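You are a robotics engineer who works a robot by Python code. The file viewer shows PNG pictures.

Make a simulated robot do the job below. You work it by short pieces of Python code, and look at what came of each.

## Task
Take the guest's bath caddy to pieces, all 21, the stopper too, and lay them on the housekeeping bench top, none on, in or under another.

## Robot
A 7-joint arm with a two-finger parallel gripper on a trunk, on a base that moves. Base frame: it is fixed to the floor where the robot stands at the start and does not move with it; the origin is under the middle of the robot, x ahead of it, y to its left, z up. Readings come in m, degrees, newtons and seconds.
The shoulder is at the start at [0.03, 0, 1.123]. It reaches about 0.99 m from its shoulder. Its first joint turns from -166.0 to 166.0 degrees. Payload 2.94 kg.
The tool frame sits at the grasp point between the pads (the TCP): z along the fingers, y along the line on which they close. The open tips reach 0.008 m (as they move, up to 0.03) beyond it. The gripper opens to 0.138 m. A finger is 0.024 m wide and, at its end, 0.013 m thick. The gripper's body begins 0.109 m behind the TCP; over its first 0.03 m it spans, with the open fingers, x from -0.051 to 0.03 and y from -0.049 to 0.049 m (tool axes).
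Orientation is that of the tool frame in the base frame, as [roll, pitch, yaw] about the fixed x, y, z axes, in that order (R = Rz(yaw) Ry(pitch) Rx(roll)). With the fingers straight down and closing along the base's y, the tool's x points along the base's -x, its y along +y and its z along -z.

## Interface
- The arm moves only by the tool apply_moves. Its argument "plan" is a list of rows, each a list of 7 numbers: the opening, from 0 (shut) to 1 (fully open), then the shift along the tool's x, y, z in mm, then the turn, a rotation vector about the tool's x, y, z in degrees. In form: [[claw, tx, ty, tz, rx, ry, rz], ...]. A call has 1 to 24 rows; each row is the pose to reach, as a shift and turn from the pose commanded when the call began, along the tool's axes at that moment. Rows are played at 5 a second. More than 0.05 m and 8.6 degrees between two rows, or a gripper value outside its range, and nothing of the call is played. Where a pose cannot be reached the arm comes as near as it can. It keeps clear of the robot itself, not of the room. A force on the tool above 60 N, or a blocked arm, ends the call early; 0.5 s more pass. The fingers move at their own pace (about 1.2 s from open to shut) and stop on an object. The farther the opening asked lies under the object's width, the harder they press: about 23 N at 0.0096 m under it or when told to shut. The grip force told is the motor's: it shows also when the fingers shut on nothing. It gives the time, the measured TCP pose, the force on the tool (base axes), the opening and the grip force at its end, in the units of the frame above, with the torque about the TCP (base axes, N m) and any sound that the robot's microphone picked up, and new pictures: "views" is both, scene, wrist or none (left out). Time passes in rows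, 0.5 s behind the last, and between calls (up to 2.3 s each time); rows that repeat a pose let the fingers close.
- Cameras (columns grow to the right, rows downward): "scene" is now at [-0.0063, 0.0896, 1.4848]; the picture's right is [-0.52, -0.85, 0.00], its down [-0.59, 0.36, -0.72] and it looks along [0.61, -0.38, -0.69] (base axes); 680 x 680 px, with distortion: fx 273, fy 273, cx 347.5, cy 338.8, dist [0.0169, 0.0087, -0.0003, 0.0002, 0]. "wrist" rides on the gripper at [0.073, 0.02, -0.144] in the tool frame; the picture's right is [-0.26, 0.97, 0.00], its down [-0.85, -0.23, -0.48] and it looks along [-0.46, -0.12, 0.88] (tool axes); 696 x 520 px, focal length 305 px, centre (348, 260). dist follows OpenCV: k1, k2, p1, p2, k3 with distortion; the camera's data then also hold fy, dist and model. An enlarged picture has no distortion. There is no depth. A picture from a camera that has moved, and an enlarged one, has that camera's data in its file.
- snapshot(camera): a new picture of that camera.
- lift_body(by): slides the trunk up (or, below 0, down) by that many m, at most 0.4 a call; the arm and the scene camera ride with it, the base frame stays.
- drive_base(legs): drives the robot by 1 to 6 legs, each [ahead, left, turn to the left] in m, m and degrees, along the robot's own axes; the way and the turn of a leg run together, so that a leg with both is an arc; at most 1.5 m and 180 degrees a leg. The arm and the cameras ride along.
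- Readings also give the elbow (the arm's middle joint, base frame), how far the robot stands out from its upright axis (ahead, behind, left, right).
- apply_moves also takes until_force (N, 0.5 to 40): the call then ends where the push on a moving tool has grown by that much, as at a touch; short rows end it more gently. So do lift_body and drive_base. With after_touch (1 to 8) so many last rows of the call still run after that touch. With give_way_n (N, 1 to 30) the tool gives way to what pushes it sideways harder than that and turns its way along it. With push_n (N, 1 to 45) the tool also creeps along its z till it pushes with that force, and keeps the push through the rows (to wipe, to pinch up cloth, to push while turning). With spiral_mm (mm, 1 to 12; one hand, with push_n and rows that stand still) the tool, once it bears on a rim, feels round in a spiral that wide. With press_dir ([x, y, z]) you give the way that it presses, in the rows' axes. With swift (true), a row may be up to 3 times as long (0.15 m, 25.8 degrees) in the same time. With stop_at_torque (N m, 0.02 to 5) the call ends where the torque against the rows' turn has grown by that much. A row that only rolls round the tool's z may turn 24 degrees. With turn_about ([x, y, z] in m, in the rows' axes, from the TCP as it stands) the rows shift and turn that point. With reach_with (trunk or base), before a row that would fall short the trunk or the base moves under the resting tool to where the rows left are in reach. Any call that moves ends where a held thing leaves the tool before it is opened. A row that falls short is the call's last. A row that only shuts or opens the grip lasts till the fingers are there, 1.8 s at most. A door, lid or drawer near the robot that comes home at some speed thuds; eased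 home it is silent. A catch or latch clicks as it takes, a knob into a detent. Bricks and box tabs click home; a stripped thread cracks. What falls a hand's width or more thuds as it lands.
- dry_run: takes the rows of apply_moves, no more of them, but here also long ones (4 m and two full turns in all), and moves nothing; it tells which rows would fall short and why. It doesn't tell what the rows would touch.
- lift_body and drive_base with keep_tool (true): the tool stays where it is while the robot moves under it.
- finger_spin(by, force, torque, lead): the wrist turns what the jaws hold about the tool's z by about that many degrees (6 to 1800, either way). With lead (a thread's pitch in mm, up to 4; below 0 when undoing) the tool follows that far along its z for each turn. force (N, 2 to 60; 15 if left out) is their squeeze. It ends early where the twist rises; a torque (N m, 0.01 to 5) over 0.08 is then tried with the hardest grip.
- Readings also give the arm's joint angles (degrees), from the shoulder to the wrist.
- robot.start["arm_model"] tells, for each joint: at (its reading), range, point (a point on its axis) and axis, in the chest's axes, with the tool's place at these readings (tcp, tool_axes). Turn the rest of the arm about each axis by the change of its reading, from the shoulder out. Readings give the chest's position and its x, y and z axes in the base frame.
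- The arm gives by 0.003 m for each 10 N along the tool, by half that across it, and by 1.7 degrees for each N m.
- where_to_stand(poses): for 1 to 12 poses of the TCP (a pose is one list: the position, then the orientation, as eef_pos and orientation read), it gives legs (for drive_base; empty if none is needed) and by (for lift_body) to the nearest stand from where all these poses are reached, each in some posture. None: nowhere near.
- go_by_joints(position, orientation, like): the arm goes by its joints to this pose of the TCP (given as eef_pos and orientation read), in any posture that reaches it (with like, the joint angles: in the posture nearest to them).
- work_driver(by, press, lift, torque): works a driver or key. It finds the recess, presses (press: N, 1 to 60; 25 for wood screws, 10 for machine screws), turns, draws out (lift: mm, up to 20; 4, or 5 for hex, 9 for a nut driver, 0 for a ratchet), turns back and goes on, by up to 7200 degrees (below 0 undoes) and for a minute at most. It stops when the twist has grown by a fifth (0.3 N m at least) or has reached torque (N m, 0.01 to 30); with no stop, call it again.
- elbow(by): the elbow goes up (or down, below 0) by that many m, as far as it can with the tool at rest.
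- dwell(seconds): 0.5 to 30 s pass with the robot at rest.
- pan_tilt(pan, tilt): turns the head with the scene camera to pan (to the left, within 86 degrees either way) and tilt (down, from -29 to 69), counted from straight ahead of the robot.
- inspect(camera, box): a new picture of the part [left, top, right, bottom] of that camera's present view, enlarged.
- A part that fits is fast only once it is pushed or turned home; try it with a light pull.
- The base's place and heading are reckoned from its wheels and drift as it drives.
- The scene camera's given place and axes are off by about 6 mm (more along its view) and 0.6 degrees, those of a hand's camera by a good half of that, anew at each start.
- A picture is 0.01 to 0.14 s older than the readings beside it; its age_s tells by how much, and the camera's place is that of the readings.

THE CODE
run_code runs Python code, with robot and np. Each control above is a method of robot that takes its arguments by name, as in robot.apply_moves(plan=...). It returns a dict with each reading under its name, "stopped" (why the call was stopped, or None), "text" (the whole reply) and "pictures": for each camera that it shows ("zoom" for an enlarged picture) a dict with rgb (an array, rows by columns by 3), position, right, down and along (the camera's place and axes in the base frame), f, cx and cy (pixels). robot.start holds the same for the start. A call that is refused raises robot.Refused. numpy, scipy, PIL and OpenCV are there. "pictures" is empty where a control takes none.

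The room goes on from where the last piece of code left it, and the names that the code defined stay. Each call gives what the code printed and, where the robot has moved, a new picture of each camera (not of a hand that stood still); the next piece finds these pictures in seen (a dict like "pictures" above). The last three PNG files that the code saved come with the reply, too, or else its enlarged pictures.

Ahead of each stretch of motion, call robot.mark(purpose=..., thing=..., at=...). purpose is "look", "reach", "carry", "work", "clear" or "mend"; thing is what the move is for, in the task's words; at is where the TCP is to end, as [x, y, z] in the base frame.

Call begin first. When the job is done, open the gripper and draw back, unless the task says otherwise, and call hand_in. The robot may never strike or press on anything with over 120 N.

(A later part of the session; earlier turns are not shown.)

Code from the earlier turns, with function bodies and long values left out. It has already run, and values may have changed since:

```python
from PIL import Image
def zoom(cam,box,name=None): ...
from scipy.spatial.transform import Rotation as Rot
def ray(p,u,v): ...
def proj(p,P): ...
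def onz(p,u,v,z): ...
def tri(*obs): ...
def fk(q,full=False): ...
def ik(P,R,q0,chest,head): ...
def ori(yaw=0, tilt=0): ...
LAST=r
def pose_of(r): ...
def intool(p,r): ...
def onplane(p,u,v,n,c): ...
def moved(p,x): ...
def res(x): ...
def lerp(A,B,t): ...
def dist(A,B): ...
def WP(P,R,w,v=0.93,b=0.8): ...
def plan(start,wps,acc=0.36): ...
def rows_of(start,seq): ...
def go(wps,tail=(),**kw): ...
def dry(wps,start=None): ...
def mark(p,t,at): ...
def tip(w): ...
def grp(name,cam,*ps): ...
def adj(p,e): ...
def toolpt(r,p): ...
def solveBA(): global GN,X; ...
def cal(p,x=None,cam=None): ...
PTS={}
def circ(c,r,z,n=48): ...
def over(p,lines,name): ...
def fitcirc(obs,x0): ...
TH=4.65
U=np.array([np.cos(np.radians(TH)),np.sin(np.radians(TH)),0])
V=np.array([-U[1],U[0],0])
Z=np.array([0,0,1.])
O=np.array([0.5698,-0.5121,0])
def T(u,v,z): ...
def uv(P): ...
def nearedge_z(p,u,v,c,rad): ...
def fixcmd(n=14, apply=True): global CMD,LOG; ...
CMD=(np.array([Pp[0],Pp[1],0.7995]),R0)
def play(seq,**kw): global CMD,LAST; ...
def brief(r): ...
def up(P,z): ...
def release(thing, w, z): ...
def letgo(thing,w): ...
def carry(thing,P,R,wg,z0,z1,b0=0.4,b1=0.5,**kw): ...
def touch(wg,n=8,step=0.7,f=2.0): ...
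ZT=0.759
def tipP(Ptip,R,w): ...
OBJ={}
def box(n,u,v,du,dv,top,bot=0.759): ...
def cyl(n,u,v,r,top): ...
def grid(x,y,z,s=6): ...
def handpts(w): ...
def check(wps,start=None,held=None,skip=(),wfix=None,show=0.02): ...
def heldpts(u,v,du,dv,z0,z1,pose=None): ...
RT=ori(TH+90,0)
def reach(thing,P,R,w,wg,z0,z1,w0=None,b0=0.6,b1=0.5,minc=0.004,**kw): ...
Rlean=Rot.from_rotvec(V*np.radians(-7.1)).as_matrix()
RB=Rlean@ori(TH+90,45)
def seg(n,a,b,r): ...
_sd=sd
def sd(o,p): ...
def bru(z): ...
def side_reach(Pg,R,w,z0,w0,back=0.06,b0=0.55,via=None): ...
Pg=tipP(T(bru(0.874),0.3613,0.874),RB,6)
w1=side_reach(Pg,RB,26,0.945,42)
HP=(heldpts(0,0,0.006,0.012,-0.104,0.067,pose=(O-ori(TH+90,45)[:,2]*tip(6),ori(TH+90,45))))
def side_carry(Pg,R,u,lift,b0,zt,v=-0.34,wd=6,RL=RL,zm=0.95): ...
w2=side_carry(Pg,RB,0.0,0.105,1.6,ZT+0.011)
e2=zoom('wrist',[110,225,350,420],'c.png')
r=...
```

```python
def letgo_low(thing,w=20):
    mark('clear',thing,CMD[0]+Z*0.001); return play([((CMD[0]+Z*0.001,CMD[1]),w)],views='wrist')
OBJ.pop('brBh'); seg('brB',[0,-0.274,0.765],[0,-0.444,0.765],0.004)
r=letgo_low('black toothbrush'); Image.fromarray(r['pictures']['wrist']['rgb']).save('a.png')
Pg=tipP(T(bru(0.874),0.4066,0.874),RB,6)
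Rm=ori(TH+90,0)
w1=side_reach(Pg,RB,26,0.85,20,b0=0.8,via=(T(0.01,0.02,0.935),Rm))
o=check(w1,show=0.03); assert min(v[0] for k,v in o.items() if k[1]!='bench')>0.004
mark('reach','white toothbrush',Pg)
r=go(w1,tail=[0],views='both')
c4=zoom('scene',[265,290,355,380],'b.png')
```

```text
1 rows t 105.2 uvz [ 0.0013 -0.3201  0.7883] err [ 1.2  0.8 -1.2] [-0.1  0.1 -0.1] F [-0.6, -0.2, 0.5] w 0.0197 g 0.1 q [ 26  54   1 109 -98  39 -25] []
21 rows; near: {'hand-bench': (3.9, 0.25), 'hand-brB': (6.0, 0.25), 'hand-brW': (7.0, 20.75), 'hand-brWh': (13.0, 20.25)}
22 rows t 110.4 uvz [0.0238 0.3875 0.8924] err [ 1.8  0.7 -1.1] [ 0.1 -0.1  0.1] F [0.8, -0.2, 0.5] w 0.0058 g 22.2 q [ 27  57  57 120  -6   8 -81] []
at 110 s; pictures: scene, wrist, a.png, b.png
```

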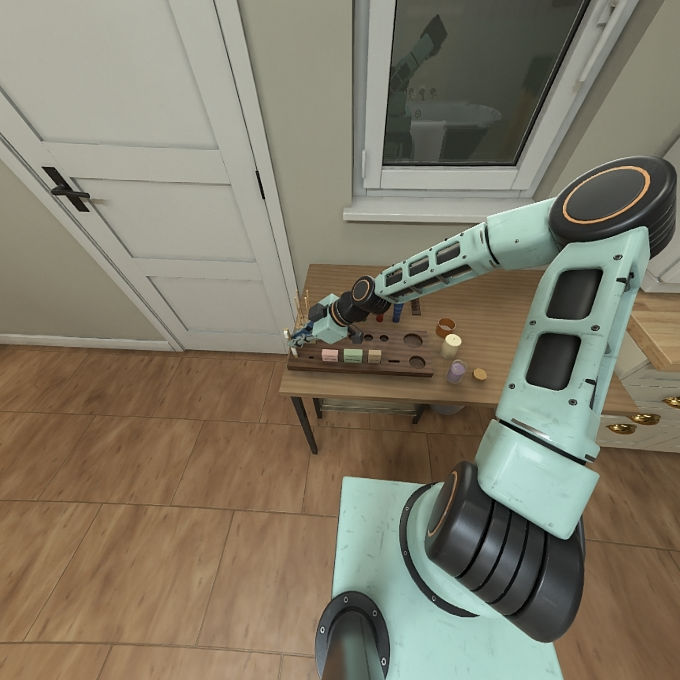

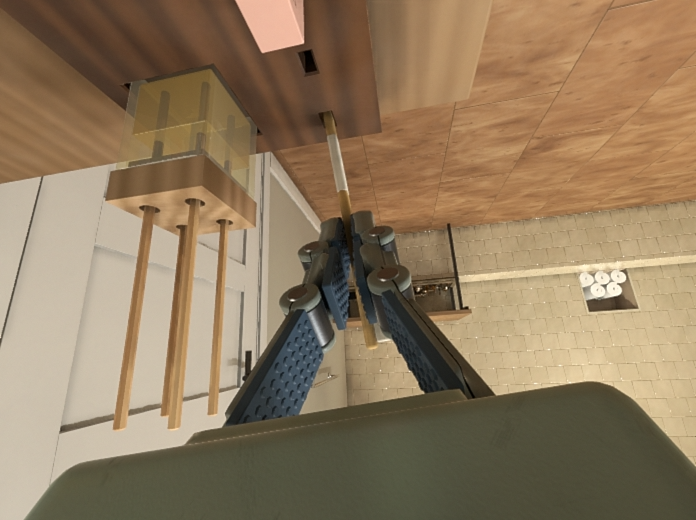

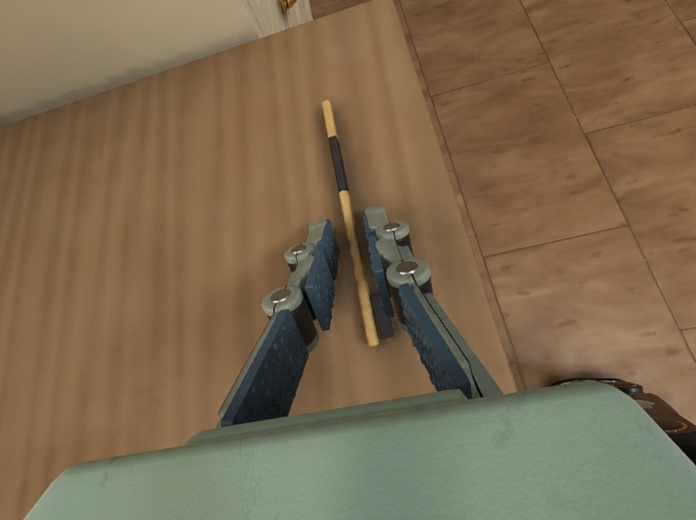

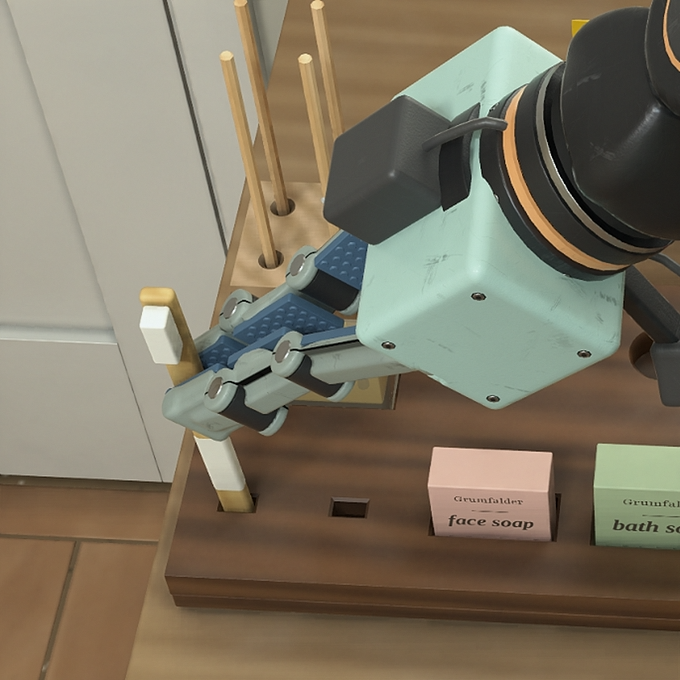

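```python
e3=zoom('wrist',[20,180,350,440],'a.png')
w2=side_carry(Pg,RB,0.048,0.10,1.5,ZT+0.0105)
o=check(w2,held=HP,skip=['brW','brWh'],wfix=6,show=0.04)
assert min(v[0] for k,v in o.items() if k[1] not in('bench','tray'))>0.012
mark('carry','white toothbrush',w2[-1]['T'][0])
r=go(w2)
if not r['stopped']: r=touch(0,n=8,step=0.9,f=1.8)
lines=[[PTS['reed'+n],up(PTS['reed'+n],0.858)] for n in ['FL','FR','BL','BR']]
over(e3,lines,'a.png'); over(e2,lines,'b.png')
```

```text
24 rows; near: {'hand-bench': (2.2, 24), 'hand-brB': (23.2, 24), 'held-bench': (2.7, 24), 'held-tray': (-11.9, 0.25), 'held-buds': (37.1, 8)}
24 rows t 115.7 uvz [ 0.048  -0.3188  0.789 ] err [-0.1  1.9 -0.5] [-0.1 -0.   0. ] F [-0.8, 0.2, 0.3] w 0.0058 g 22.0 q [ 29  57   7 100 -93  44 -34] []
8 rows t 116.7 uvz [ 0.0473 -0.3198  0.7892] err [-0.7  0.9 -0. ] [-0.1  0.1  0.2] F [-0.4, 0.0, 1.0] w 0.0058 g 22.7 q [ 29  57   7 100 -93  44 -34] ["stopped in row 3: the force on the tool changed by as much as was asked; the commanded pose now lies on the row's line, as far along as the tool got"]
at 117 s; pictures: scene, wrist, a.png, b.png
```

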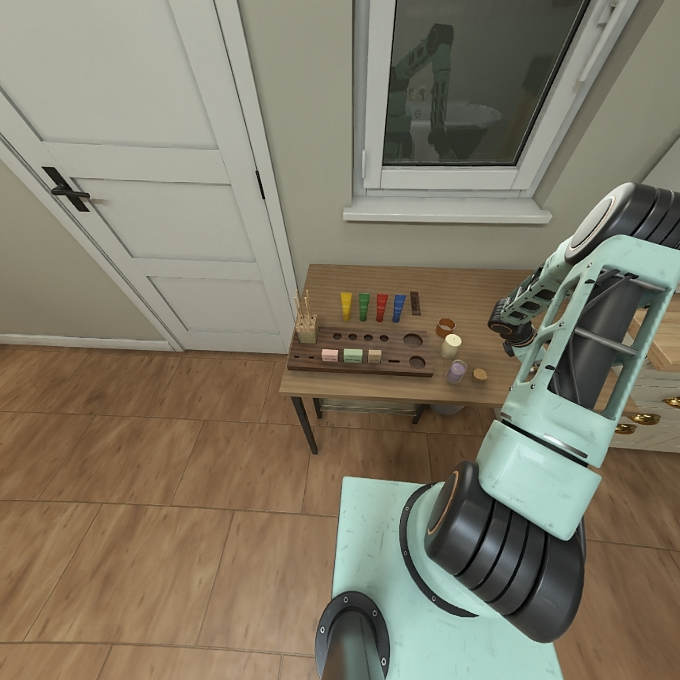

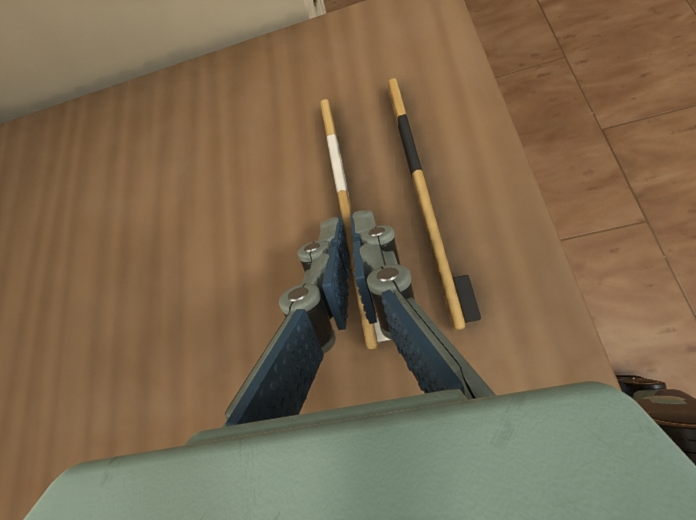

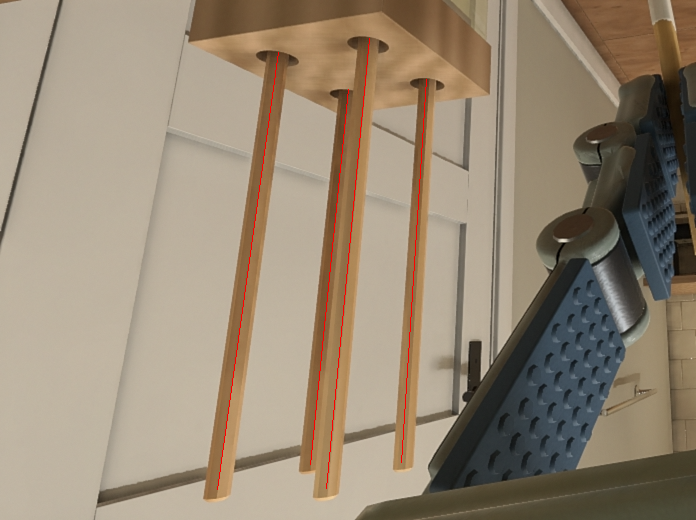

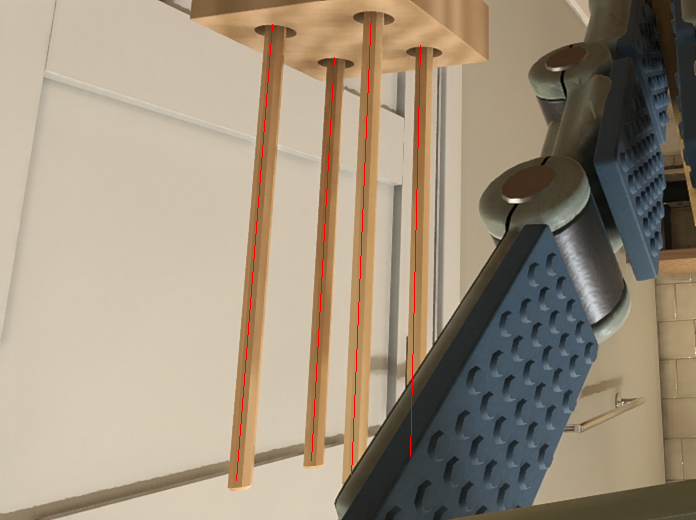

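```python
OBJ.pop('brWh'); seg('brW',[0.048,-0.274,0.765],[0.048,-0.444,0.765],0.004)
REED={'FR':(0.1021,0.366,50),'BR':(0.1302,0.366,85),'FL':(0.1022,0.394,50),'BL':(0.1301,0.394,70)}
def reedpose(n):
    u,v,hd=REED[n]; R=ori(TH+hd,45); a=np.cos(np.radians(hd))*U+np.sin(np.radians(hd))*V
    return tipP(T(u,v,0.905)-a*0.001,R,5),R
def reed_reach(n):
    Pg,R=reedpose(n)
    w1=side_reach(Pg,R,20,0.85,20,b0=0.8,via=(T(0.5*(uv(CMD[0])[0]+uv(Pg)[0]-0.03),0.02,0.95),ori(TH+45+REED[n][2]/2,0)))
    o=check(w1,show=0.03); assert min(v[0] for k,v in o.items() if k[1]!='bench')>0.004
    mark('reach','reed',Pg)
    return go(w1,tail=[0],views='both')
fixcmd(10)
letgo_low('white toothbrush')
r=reed_reach('FR')
c3=zoom('wrist',[240,80,460,330],'a.png'); c4=zoom('scene',[275,275,365,365],'b.png')
```

```text
cmd offset [ 0.46  0.47 -0.27  0.02  0.01 -0.02]
1 rows t 117.3 uvz [ 0.0487 -0.3191  0.7893] err [ 0.2  1.2 -0.5] [-0.1  0.1  0.1] F [0.6, -0.3, 1.2] w 0.0201 g 0.1 q [ 29  57   7 100 -92  44 -35] []
21 rows; near: {'hand-bench': (4.1, 0.25), 'hand-brB': (18.8, 0.25), 'hand-brW': (5.7, 0.5), 'hand-reedFL': (10.4, 21), 'hand-reedFR': (7.4, 21), 'hand-reedBL': (29.0, 21), 'hand-reedBR': (7.1, 21)}
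22 rows t 122.6 uvz [0.0881 0.3493 0.9217] err [-0.7 -1.  -2.8] [-0.1 -0.2 -0.1] F [1.0, 0.8, -0.6] w 0.005 g 20.9 q [ 17  39  45 126  -1 -13 -39] []
at 123 s; pictures: scene, wrist, a.png, b.png
```

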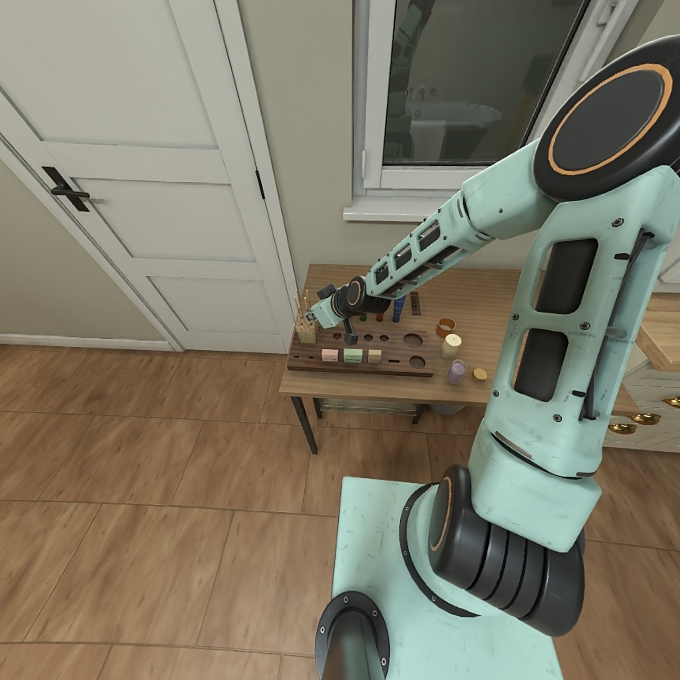

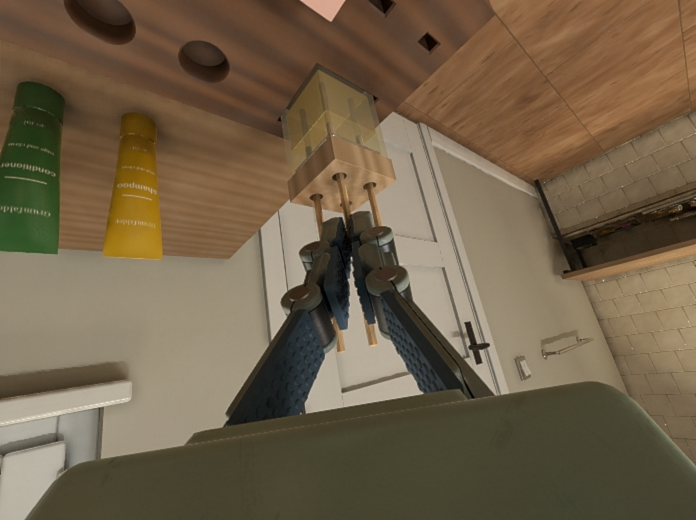

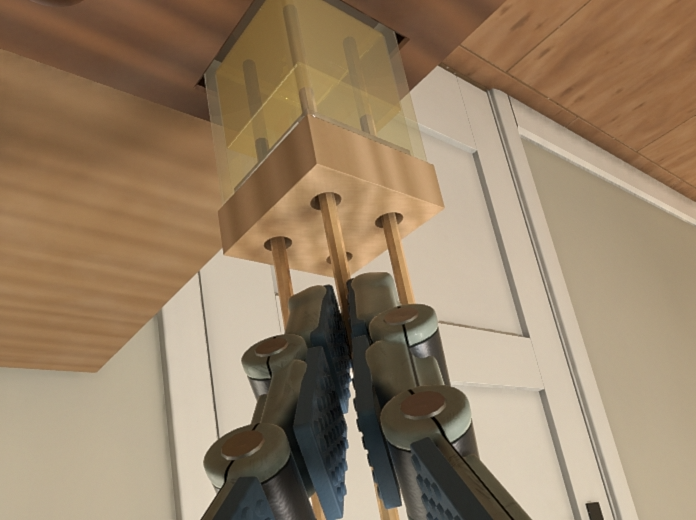

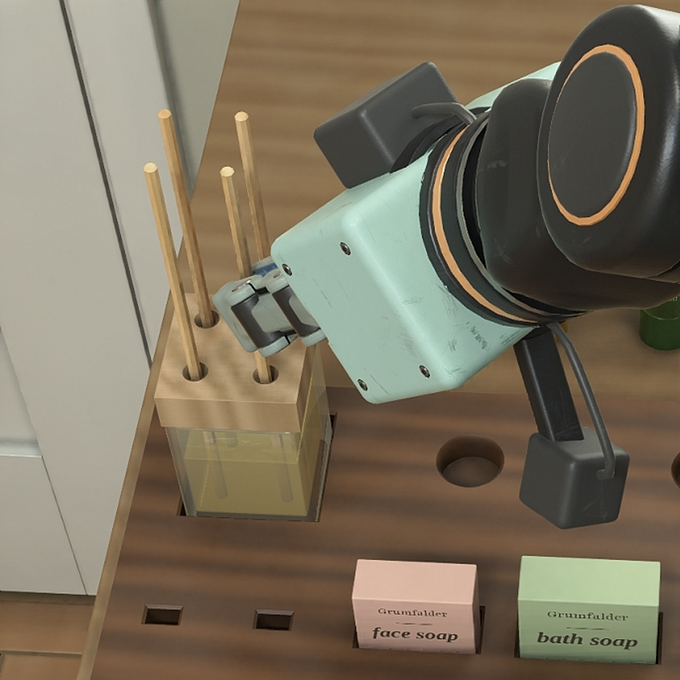

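```python
HPr=heldpts(0,0.001,0.005,0.005,-0.127,0.063,pose=(O-ori(TH+90,45)[:,2]*tip(5),ori(TH+90,45)))
RLr=ori(TH+90,-43.7)
def reed_place(u): return tipP(T(u,-0.335,ZT+0.0105),RLr,5)
mark('carry','reed',reed_place(0.095))
r=go([WP(CMD[0]+Z*0.098,CMD[1],0,v=0.5)],views='both')
c3=zoom('wrist',[230,20,470,300],'a.png'); c4=zoom('scene',[260,250,370,360],'b.png')
P_,R_=pose_of(r); over(c3,[np.array([HPr[HPr[:,2].argmax()],HPr[HPr[:,2].argmin()]])@R_.T+P_],'a.png')
```

```text
6 rows t 124.2 uvz [0.0874 0.3509 1.0206] err [-1.5  0.5 -1.9] [-0.1 -0.1  0. ] F [-0.2, -0.1, 0.4] w 0.005 g 21.3 q [ 27  27  57 124   1   1 -34] []
at 124 s; pictures: scene, wrist, b.png, a.png
```

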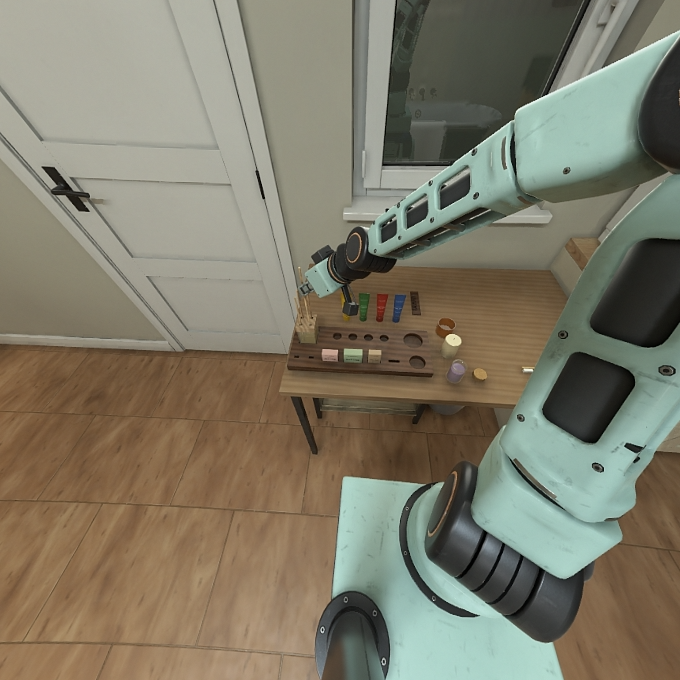

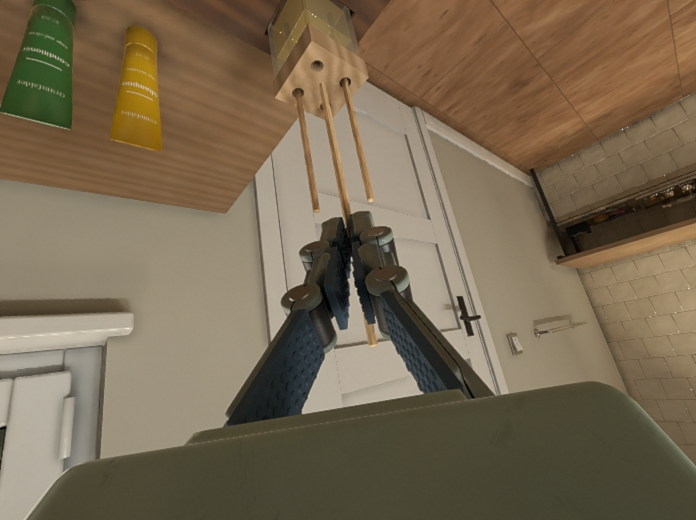

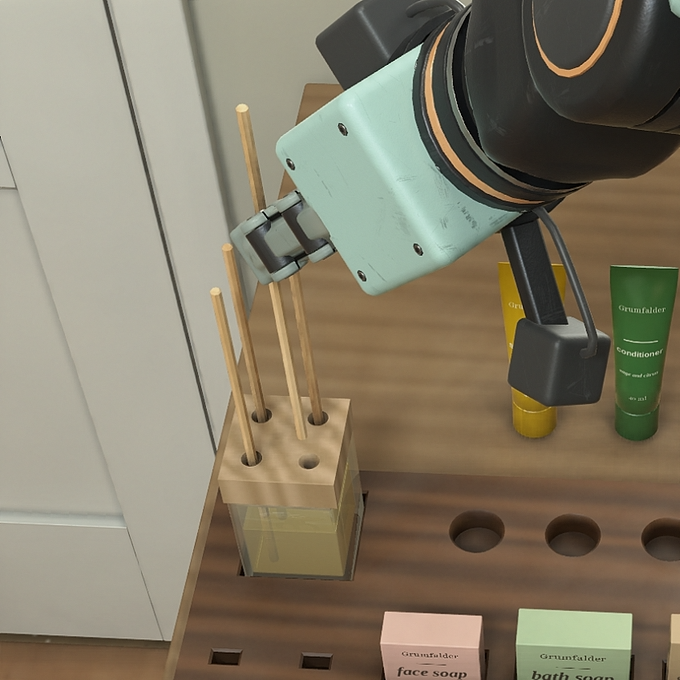

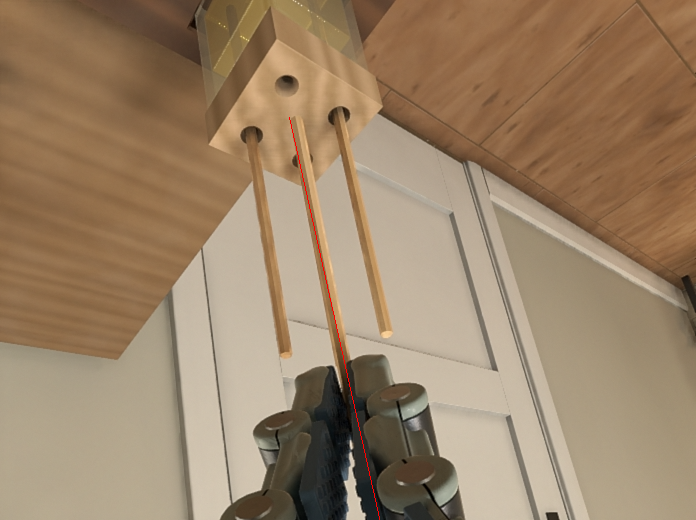

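```python
def reed_carry(n,u):
    Pp=reed_place(u); Rm=ori(TH+0.35*REED[n][2]+0.65*90,-13)
    w2=[WP(tipP(T(0.035+0.5*u,-0.04,0.975),Rm,5),Rm,0,b=3),WP(Pp+Z*0.07,RLr,0,b=(2.0,1.05)),WP(Pp,RLr,0,v=0.6)]
    o=check(w2,held=HPr,skip=['reed'+n],wfix=5,show=0.04)
    assert min(v[0] for k,v in o.items() if k[1]!='bench')>0.009
    mark('carry','reed',Pp)
    r=go(w2)
    if not r['stopped']: r=touch(0,n=8,step=0.9,f=1.8)
    seg('reed'+n,[u,-0.272,0.7615],[u,-0.462,0.7615],0.0025)
    return r
r=reed_carry('FR',0.095)
c3=zoom('wrist',[200,30,520,380],'a.png')
assert r['width']>0.004
r=letgo_low('reed')
c3=zoom('wrist',[200,30,520,380],'b.png')
```

```text
20 rows; near: {'hand-bench': (2.2, 20), 'hand-brW': (22.8, 20), 'hand-reedBR': (38.2, 0.25), 'held-bench': (4.1, 20), 'held-dif': (15.8, 1), 'held-reedFL': (24.7, 0.25), 'held-reedBL': (36.9, 0.25), 'held-reedBR': (22.6, 0.25)}
20 rows t 128.6 uvz [ 0.0969 -0.3168  0.7896] err [ 2.  -0.7  0.1] [-0.1  0.1  0.3] F [0.1, 0.0, 0.3] w 0.005 g 21.3 q [ 28  61  10  90 -86  47 -43] []
8 rows t 129.5 uvz [ 0.0967 -0.3167  0.7892] err [ 1.8 -0.6 -0. ] [-0.   0.   0.3] F [0.0, -0.4, 0.3] w 0.005 g 20.8 q [ 28  61  10  90 -86  47 -43] ["stopped in row 2: the force on the tool changed by as much as was asked; the commanded pose now lies on the row's line, as far along as the tool got"]
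1 rows t 130.1 uvz [ 0.0951 -0.3154  0.7902] err [ 0.1  0.6 -0. ] [-0.   0.   0.3] F [-0.6, 1.2, 0.1] w 0.02 g 0.1 q [ 28  61  10  91 -86  47 -43] []
at 130 s; pictures: scene, wrist, a.png, b.png
```

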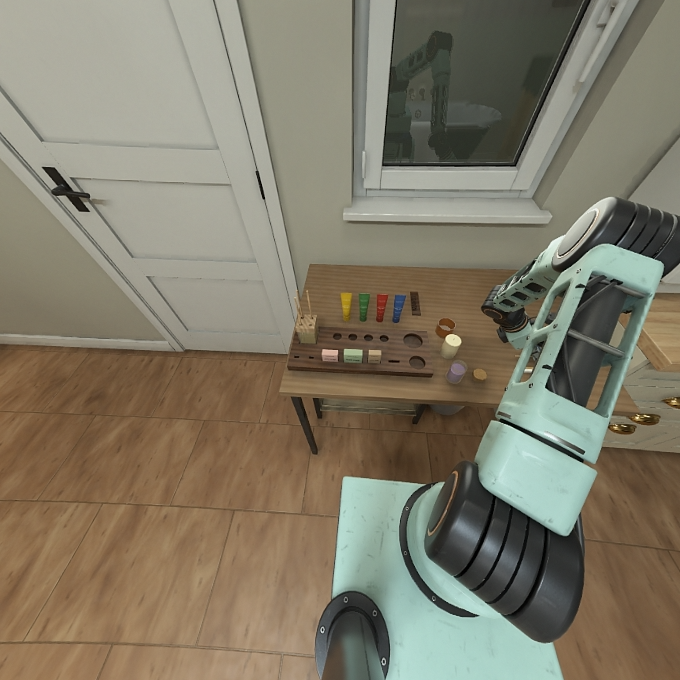

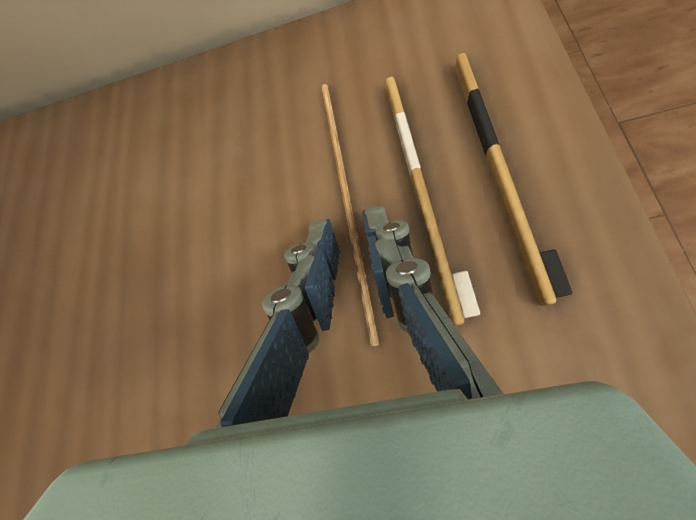

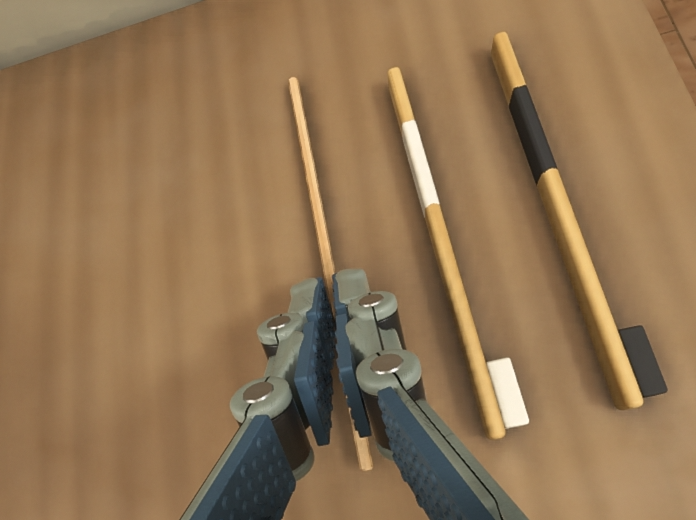

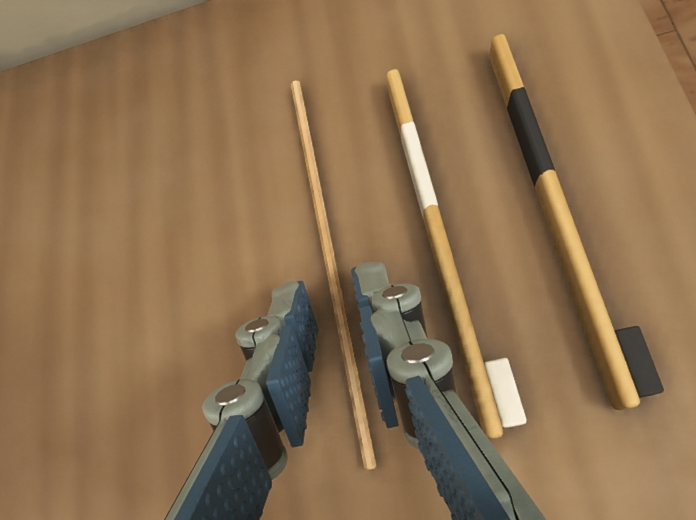

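```python
def reed_place(u): return tipP(T(u,-0.335,ZT+0.0112),RLr,5)
def do_reed(n,u):
    r=reed_reach(n); assert 0.004<r['width']<0.007 and not r['stopped']
    mark('carry','reed',reed_place(u))
    r=go([WP(CMD[0]+Z*0.098,CMD[1],0,v=0.5)],views='wrist'); assert 0.004<r['width']<0.007 and not r['stopped'] and r['ft_force'][2]>-1.8
    Image.fromarray(r['pictures']['wrist']['rgb']).save('a.png')
    r=reed_carry(n,u); assert r['width']>0.004
    return letgo_low('reed')
r=do_reed('BR',0.135)
dry([WP(reed_place(0.215),RLr,20)])
```

```text
20 rows; near: {'hand-bench': (4.6, 0.25), 'hand-brW': (18.1, 0.25), 'hand-reedFL': (15.4, 20), 'hand-reedFR': (7.7, 0.25), 'hand-reedBL': (18.1, 20), 'hand-reedBR': (7.4, 20)}
21 rows t 135.2 uvz [0.1277 0.3463 0.9219] err [-0.8  0.7 -2.6] [0.  0.1 0.1] F [0.0, -0.1, 0.1] w 0.0047 g 21.5 q [ 30  63  61  99 -13  30 -70] []
6 rows t 136.9 uvz [0.1276 0.3467 1.0206] err [-0.9  1.1 -1.9] [-0.2  0.1  0.1] F [0.5, -0.5, 0.8] w 0.0047 g 21.4 q [ 33  54  67  97  -9  38 -66] []
20 rows; near: {'hand-bench': (2.9, 20), 'hand-reedFR': (21.2, 20), 'held-bench': (4.8, 20), 'held-dif': (15.8, 1), 'held-reedFL': (35.2, 0.25), 'held-reedFR': (35.1, 20), 'held-reedBL': (26.0, 0.25)}
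20 rows t 141.3 uvz [ 0.135  -0.3157  0.7884] err [-0.1  0.2 -1.8] [-0.  -0.   0.2] F [1.2, -0.4, -0.4] w 0.0047 g 21.0 q [ 28  65  14  81 -84  52 -49] []
8 rows t 142.6 uvz [ 0.1349 -0.3151  0.7877] err [-0.2  0.8 -0. ] [-0.  -0.   0.2] F [-0.6, -0.1, 1.8] w 0.0047 g 21.8 q [ 28  65  14  81 -84  51 -49] ["stopped in row 4: the force on the tool changed by as much as was asked; the commanded pose now lies on the row's line, as far along as the tool got"]
1 rows t 143.4 uvz [ 0.1339 -0.3162  0.7895] err [-1.1 -0.4  0.8] [-0.  -0.   0.2] F [-0.7, 0.0, 1.3] w 0.0202 g 0.0 q [ 28  65  14  81 -84  51 -49] []
5 rows
every row is in reach
at 143 s; pictures: scene, wrist, a.png
```

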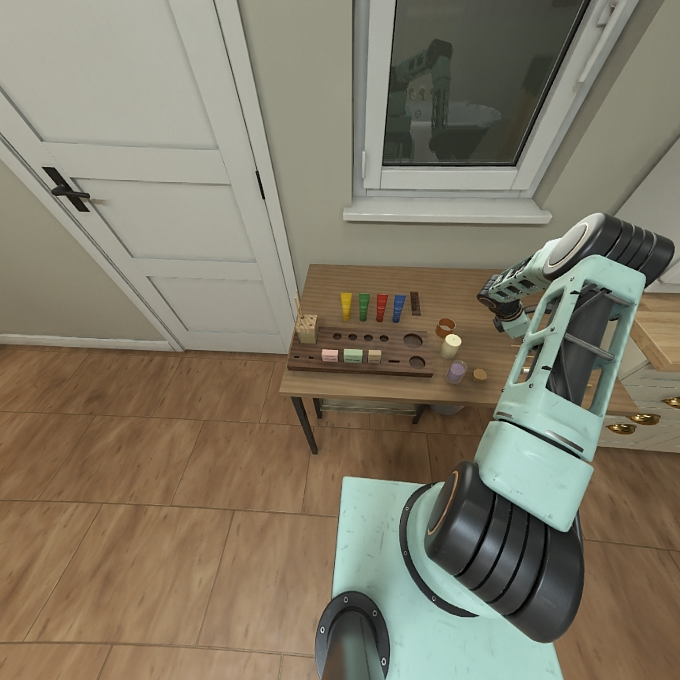

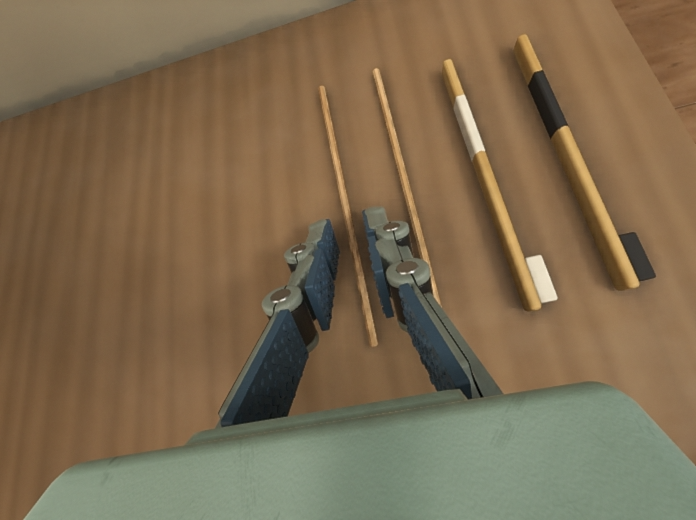

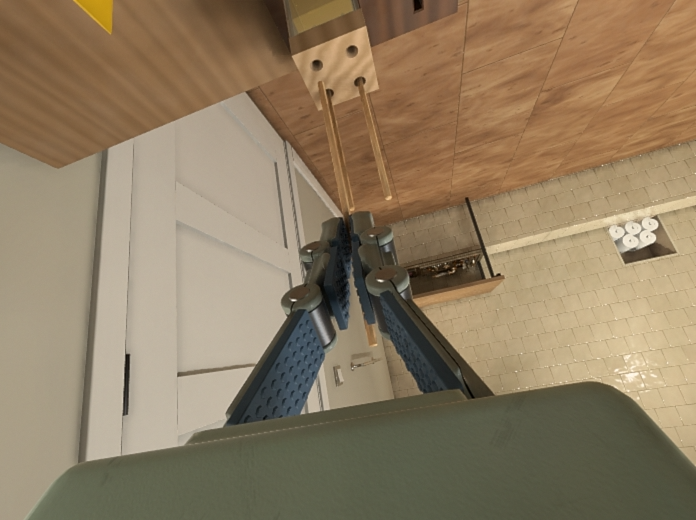

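```python
fixcmd(10)
r=do_reed('FL',0.175)
Image.fromarray(r['pictures']['wrist']['rgb']).save('b.png')
r=do_reed('BL',0.215)
```

```text
cmd offset [-0.37  0.12 -1.26 -0.14  0.    0.11]
21 rows; near: {'hand-bench': (2.6, 0.25), 'hand-reedFL': (7.0, 21), 'hand-reedFR': (14.8, 0.25), 'hand-reedBL': (6.9, 21), 'hand-reedBR': (7.2, 0.25)}
22 rows t 148.7 uvz [0.0899 0.3789 0.927 ] err [0.8 0.6 2.5] [-0.1 -0.1 -0.2] F [-0.3, 0.8, 0.4] w 0.005 g 21.6 q [  7  37  38 124  -8 -14 -26] []
6 rows t 150.4 uvz [0.089  0.3776 1.0239] err [ 0.  -0.7  1.4] [-0.  -0.1 -0.1] F [0.3, 1.4, 0.1] w 0.005 g 21.2 q [ 19  26  52 122  -7   1 -21] []
21 rows; near: {'hand-bench': (2.9, 21), 'hand-reedBL': (37.9, 0.25), 'hand-reedBR': (21.2, 21), 'held-bench': (4.8, 21), 'held-dif': (14.1, 1.75), 'held-reedBL': (22.0, 0.25), 'held-reedBR': (35.1, 21)}
21 rows t 155.0 uvz [ 0.1743 -0.3161  0.7895] err [-0.7 -0.2 -0.7] [-0.2 -0.2  0.1] F [0.1, 0.1, -0.2] w 0.005 g 21.4 q [ 27  70  16  70 -80  54 -56] []
8 rows t 156.6 uvz [ 0.1748 -0.3156  0.7891] err [-0.2  0.3  0. ] [-0.2 -0.2  0.1] F [0.2, 0.4, 0.0] w 0.005 g 21.0 q [ 27  70  16  70 -80  54 -56] ["stopped in row 6: the force on the tool changed by as much as was asked; the commanded pose now lies on the row's line, as far along as the tool got"]
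1 rows t 157.3 uvz [ 0.1752 -0.3161  0.7892] err [ 0.3 -0.2 -0.9] [-0.2 -0.2 -0. ] F [0.6, 0.5, 1.3] w 0.0197 g 0.1 q [ 27  70  16  70 -79  54 -56] []
21 rows; near: {'hand-bench': (4.4, 0.25), 'hand-reedFL': (7.7, 0.25), 'hand-reedBL': (7.5, 21), 'hand-reedBR': (14.6, 0.25)}
22 rows t 162.6 uvz [0.1242 0.3739 0.9237] err [ 1.2 -0.8 -0.8] [0.  0.1 0.2] F [-0.1, 0.4, -0.3] w 0.0049 g 21.3 q [ 25  55  57 108 -19  10 -47] []
6 rows t 164.2 uvz [0.1238 0.3733 1.021 ] err [ 0.8 -1.4 -1.5] [-0.1  0.   0.1] F [-0.2, -0.5, -0.6] w 0.0049 g 20.8 q [ 31  46  66 107 -15  21 -44] []
21 rows; near: {'hand-bench': (2.9, 21), 'hand-reedFL': (21.2, 21), 'held-bench': (4.8, 21), 'held-dif': (14.1, 1.75), 'held-reedFL': (35.1, 21)}
21 rows t 168.9 uvz [ 0.2132 -0.3183  0.7881] err [-1.6 -2.5 -2.1] [-0.1  0.1 -0.1] F [0.0, 0.1, 0.1] w 0.0049 g 20.5 q [ 25  76  18  57 -76  58 -64] []
8 rows t 170.1 uvz [ 0.214  -0.3161  0.7883] err [-1.  -0.2 -0. ] [-0.1  0.1 -0.1] F [-0.7, 0.4, 0.4] w 0.0049 g 21.6 q [ 25  76  18  56 -76  58 -65] ["stopped in row 4: the force on the tool changed by as much as was asked; the commanded pose now lies on the row's line, as far along as the tool got"]
1 rows t 170.9 uvz [ 0.2139 -0.3168  0.7886] err [-1.  -0.9 -0.7] [-0.1  0.1 -0.1] F [-0.8, -0.1, 0.2] w 0.0197 g 0.1 q [ 25  76  18  57 -76  58 -65] []
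at 171 s; pictures: scene, wrist, b.png, a.png
```

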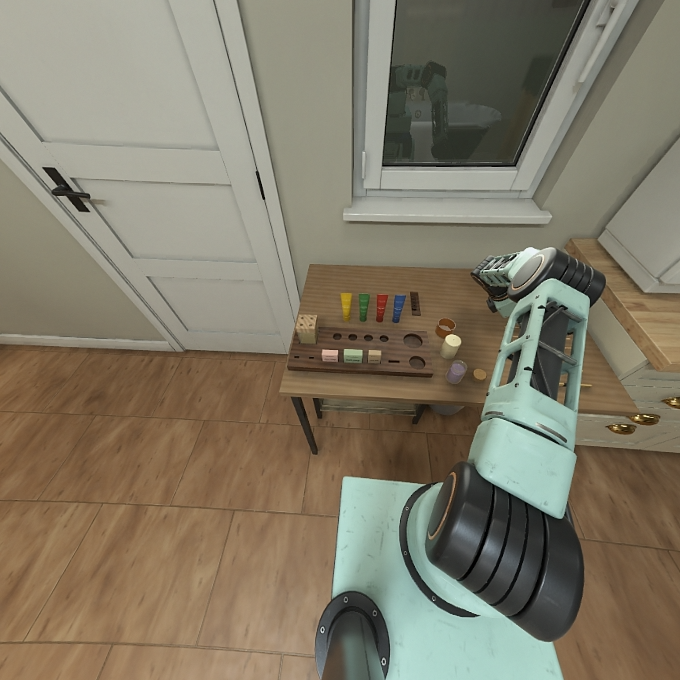

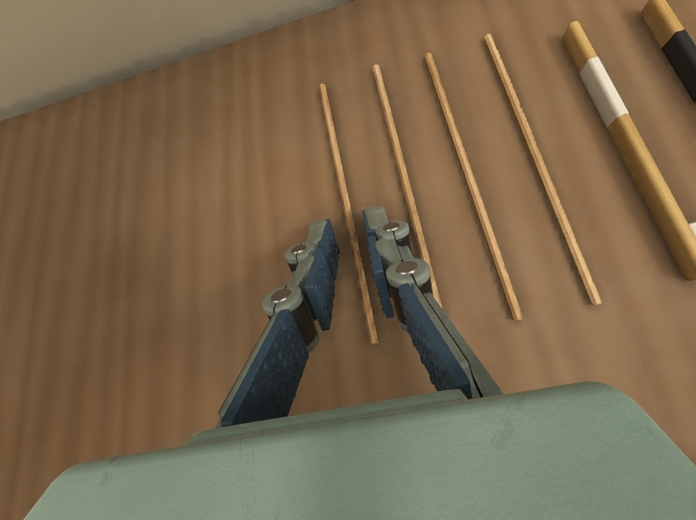

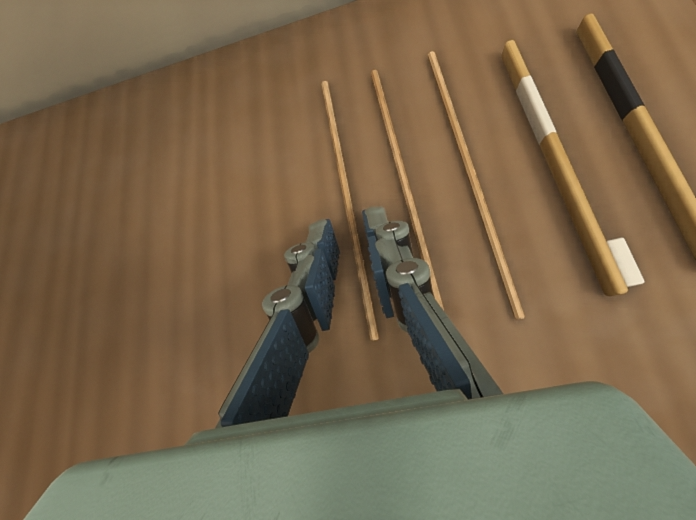

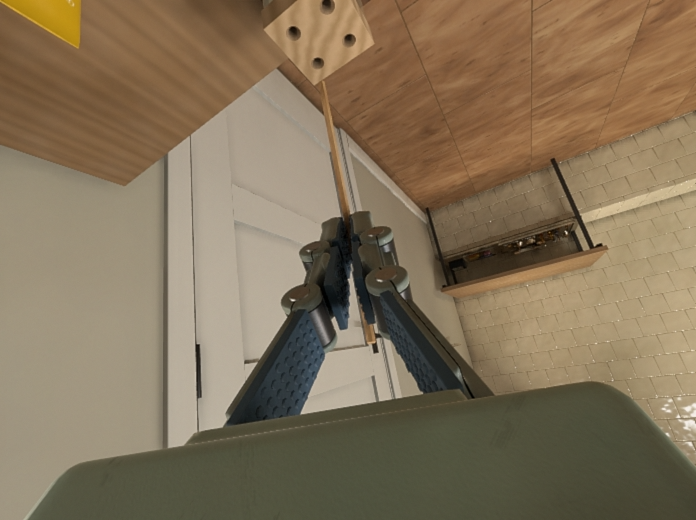

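```python
def carry(thing,P,R,wg,z0,z1,b0=0.4,b1=0.5,held=None,skip=(),wfix=None,**kw):
    wps=[WP(up(CMD[0],z0),CMD[1],wg,v=0.55,b=(b0,1.4)),WP(up(P,z1),R,wg,b=(1.2,b1)),WP(P,R,wg,v=0.6)]
    o=check(wps,held=held,skip=skip,wfix=wfix,show=0.03); assert min(v[0] for k,v in o.items() if k[1] not in('bench','tray'))>0.009
    mark('carry',thing,P)
    return go(wps,**kw)
Pg=T(0.0362,0.172,0.825)
w1=[WP(up(CMD[0],0.875),CMD[1],20,b=(1.2,1.5)),WP(up(Pg,0.905),RT,36,b=(1.5,0.9)),WP(Pg,RT,36,v=0.55)]
o=check(w1,show=0.04); assert min(v[0] for k,v in o.items() if k[1] not in('bench','tray'))>0.005
mark('reach','cotton buds',Pg)
r=go(w1,tail=[10],views='wrist'); Image.fromarray(r['pictures']['wrist']['rgb']).save('a.png'); assert 0.013<r['width']<0.022
r=carry('cotton buds',T(0.195,-0.178,0.8135),RT,10,0.905,0.91,b0=1.1,b1=1.1,held=heldpts(0.0362,0.172,0.018,0.036,0.771,0.826),skip=['buds'],wfix=18)
r=touch(10)
box('buds',0.195,-0.178,0.018,0.036,0.815)
```

```text
18 rows; near: {'hand-bench': (3.6, 0.25), 'hand-tray': (10.0, 18), 'hand-candle': (22.3, 8), 'hand-buds': (8.6, 15.75), 'hand-bath': (24.0, 17.75), 'hand-reedFL': (14.5, 0.25), 'hand-reedBL': (7.6, 0.25)}
19 rows t 175.6 uvz [0.0359 0.1702 0.8274] err [-0.1 -1.8  2.4] [ 0.3 -0.1 -0.1] F [1.4, -0.7, 0.9] w 0.0167 g 14.1 q [ 19  46  42 114 -49  39 -37] []
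16 rows; near: {'hand-bench': (25.4, 16), 'hand-tray': (13.6, 0.25), 'hand-bath': (23.0, 0.25), 'held-bench': (0.5, 16), 'held-tray': (-11.3, 0.25), 'held-candle': (19.4, 8.25), 'held-bath': (18.0, 0.25)}
16 rows t 179.2 uvz [ 0.1952 -0.1802  0.8133] err [ 0.4 -2.2 -0.2] [ 0.3 -0.1 -0.1] F [0.0, -1.3, 2.2] w 0.0167 g 13.9 q [ 41  70  42  62 -45  63 -92] []
8 rows t 180.5 uvz [ 0.194  -0.1797  0.813 ] err [-0.9 -1.8  0. ] [ 0.3  0.  -0. ] F [0.2, -0.2, 0.9] w 0.0167 g 14.2 q [ 41  70  42  62 -45  63 -92] ["stopped in row 4: the force on the tool changed by as much as was asked; the commanded pose now lies on the row's line, as far along as the tool got"]
at 180 s; pictures: scene, wrist, a.png
```

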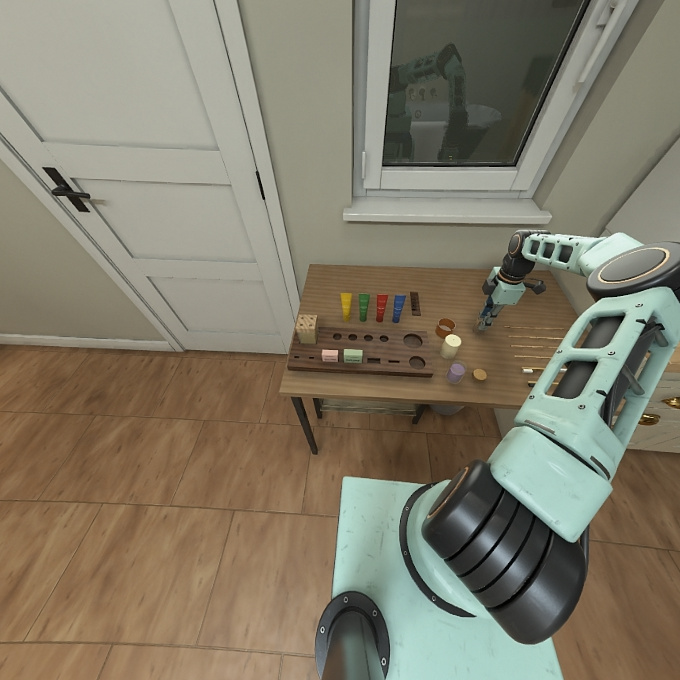

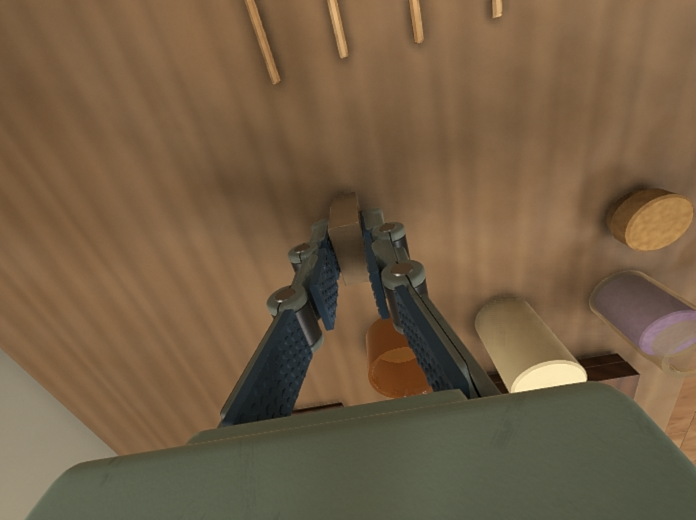

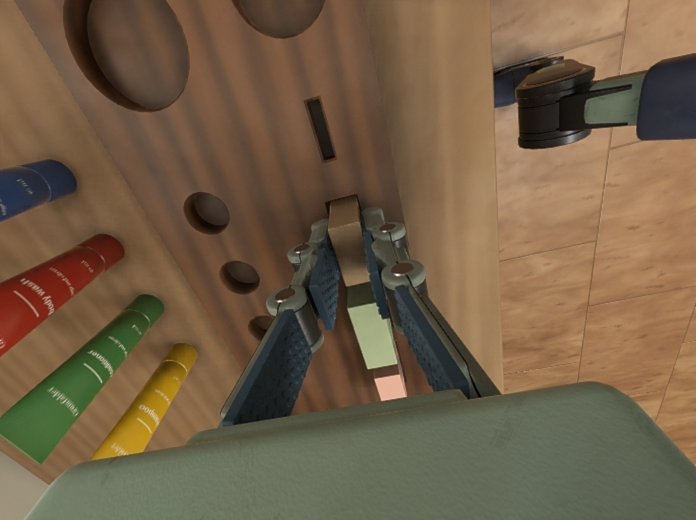

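```python
print(LAST['elbow'])
fixcmd(8)
letgo('cotton buds',38)
r=reach('bath soap',T(0.0362,0.235,0.824),RT,38,13,0.895,0.895,b0=0.9,b1=0.8); assert 0.017<r['width']<0.025
r=carry('bath soap',T(0.135,-0.178,0.814),RT,13,0.908,0.912,b0=1.15,b1=1.1,held=heldpts(0.0362,0.235,0.021,0.054,0.771,0.822),skip=['bath'],wfix=21)
r=touch(13); assert r['stopped'] and r['width']>0.017
box('bath',0.135,-0.178,0.021,0.054,0.811)
letgo('bath soap',38)
r=reach('face soap',T(0.0362,0.303,0.822),RT,38,11,0.895,0.895,b0=0.9,b1=0.8); assert 0.014<r['width']<0.022
r=carry('face soap',T(0.075,-0.178,0.812),RT,11,0.906,0.91,b0=1.15,b1=1.1,held=heldpts(0.0362,0.303,0.018,0.047,0.771,0.817),skip=['face'],wfix=18)
r=touch(11)
box('face',0.075,-0.178,0.018,0.047,0.806)
```

```text
[0.4552, -0.6724, 1.2247]
cmd offset [-0.06 -1.6  -0.48  0.03  0.09 -0.07]
1 rows t 181.2 uvz [ 0.194  -0.1797  0.813 ] err [-0.5 -0.2  0.7] [ 0.3 -0.1  0. ] F [-0.4, 0.2, -0.2] w 0.0375 g 0.0 q [ 41  70  42  62 -45  63 -92] ['mean force: [0.15, -0.12, 0.05]']
16 rows; near: {'hand-tray': (9.0, 16), 'hand-buds': (9.4, 1.75), 'hand-bath': (7.8, 14)}
17 rows t 185.5 uvz [0.0364 0.2356 0.8248] err [0.2 0.6 0.8] [ 0.2 -0.1 -0.1] F [-0.4, -0.1, 0.5] w 0.021 g 16.4 q [ 10  48  41 110 -48  40 -31] []
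17 rows; near: {'hand-bench': (25.7, 17), 'hand-tray': (12.4, 0.25), 'hand-buds': (19.5, 16.25), 'held-bench': (2.0, 17), 'held-tray': (-11.3, 0.25), 'held-candle': (22.4, 9), 'held-face': (17.5, 0.25)}
17 rows t 189.3 uvz [ 0.1348 -0.1778  0.8144] err [-0.2  0.2  0.4] [ 0.2 -0.1 -0.1] F [0.5, 0.7, -0.6] w 0.021 g 15.8 q [ 48  62  41  80 -45  54 -88] []
8 rows t 191.1 uvz [ 0.135  -0.1772  0.8125] err [-0.1  0.8  0. ] [ 0.2 -0.1 -0.1] F [0.8, -0.1, 0.1] w 0.021 g 16.6 q [ 48  63  41  80 -45  54 -87] ["stopped in row 7: the force on the tool changed by as much as was asked; the commanded pose now lies on the row's line, as far along as the tool got"]
1 rows t 191.7 uvz [ 0.135  -0.1771  0.8124] err [-0.1  0.9 -0.1] [ 0.2 -0.1 -0.1] F [0.1, -0.1, -0.4] w 0.0385 g 0.1 q [ 48  63  41  80 -45  54 -87] ['mean force: [0.35, 0.35, -0.25]']
17 rows; near: {'hand-tray': (7.0, 17), 'hand-buds': (11.0, 0.25), 'hand-bath': (8.5, 1.5), 'hand-face': (9.8, 15.25)}
18 rows t 196.1 uvz [0.0369 0.3032 0.8218] err [ 0.7  0.3 -0.2] [ 0.2 -0.1 -0.2] F [-0.3, 0.5, -0.9] w 0.0191 g 15.7 q [  0  51  40 104 -46  43 -26] []
18 rows; near: {'hand-bench': (23.9, 18), 'hand-tray': (10.7, 0.25), 'hand-bath': (19.5, 17.5), 'held-bench': (2.0, 18), 'held-tray': (-11.2, 0.25), 'held-candle': (22.8, 10.75)}
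18 rows t 200.1 uvz [ 0.0752 -0.1776  0.8091] err [ 0.1  0.4 -2.9] [ 0.2 -0.1 -0.1] F [-0.4, -0.7, 0.7] w 0.0191 g 16.4 q [ 54  57  40  94 -47  47 -85] []
8 rows t 201.6 uvz [ 0.075  -0.1761  0.8086] err [-0.2  1.9 -0. ] [ 0.2 -0.1 -0.1] F [0.3, 0.3, 0.1] w 0.0191 g 15.7 q [ 54  57  40  94 -47  47 -85] ["stopped in row 5: the force on the tool changed by as much as was asked; the commanded pose now lies on the row's line, as far along as the tool got"]
at 202 s; pictures: scene, wrist
```

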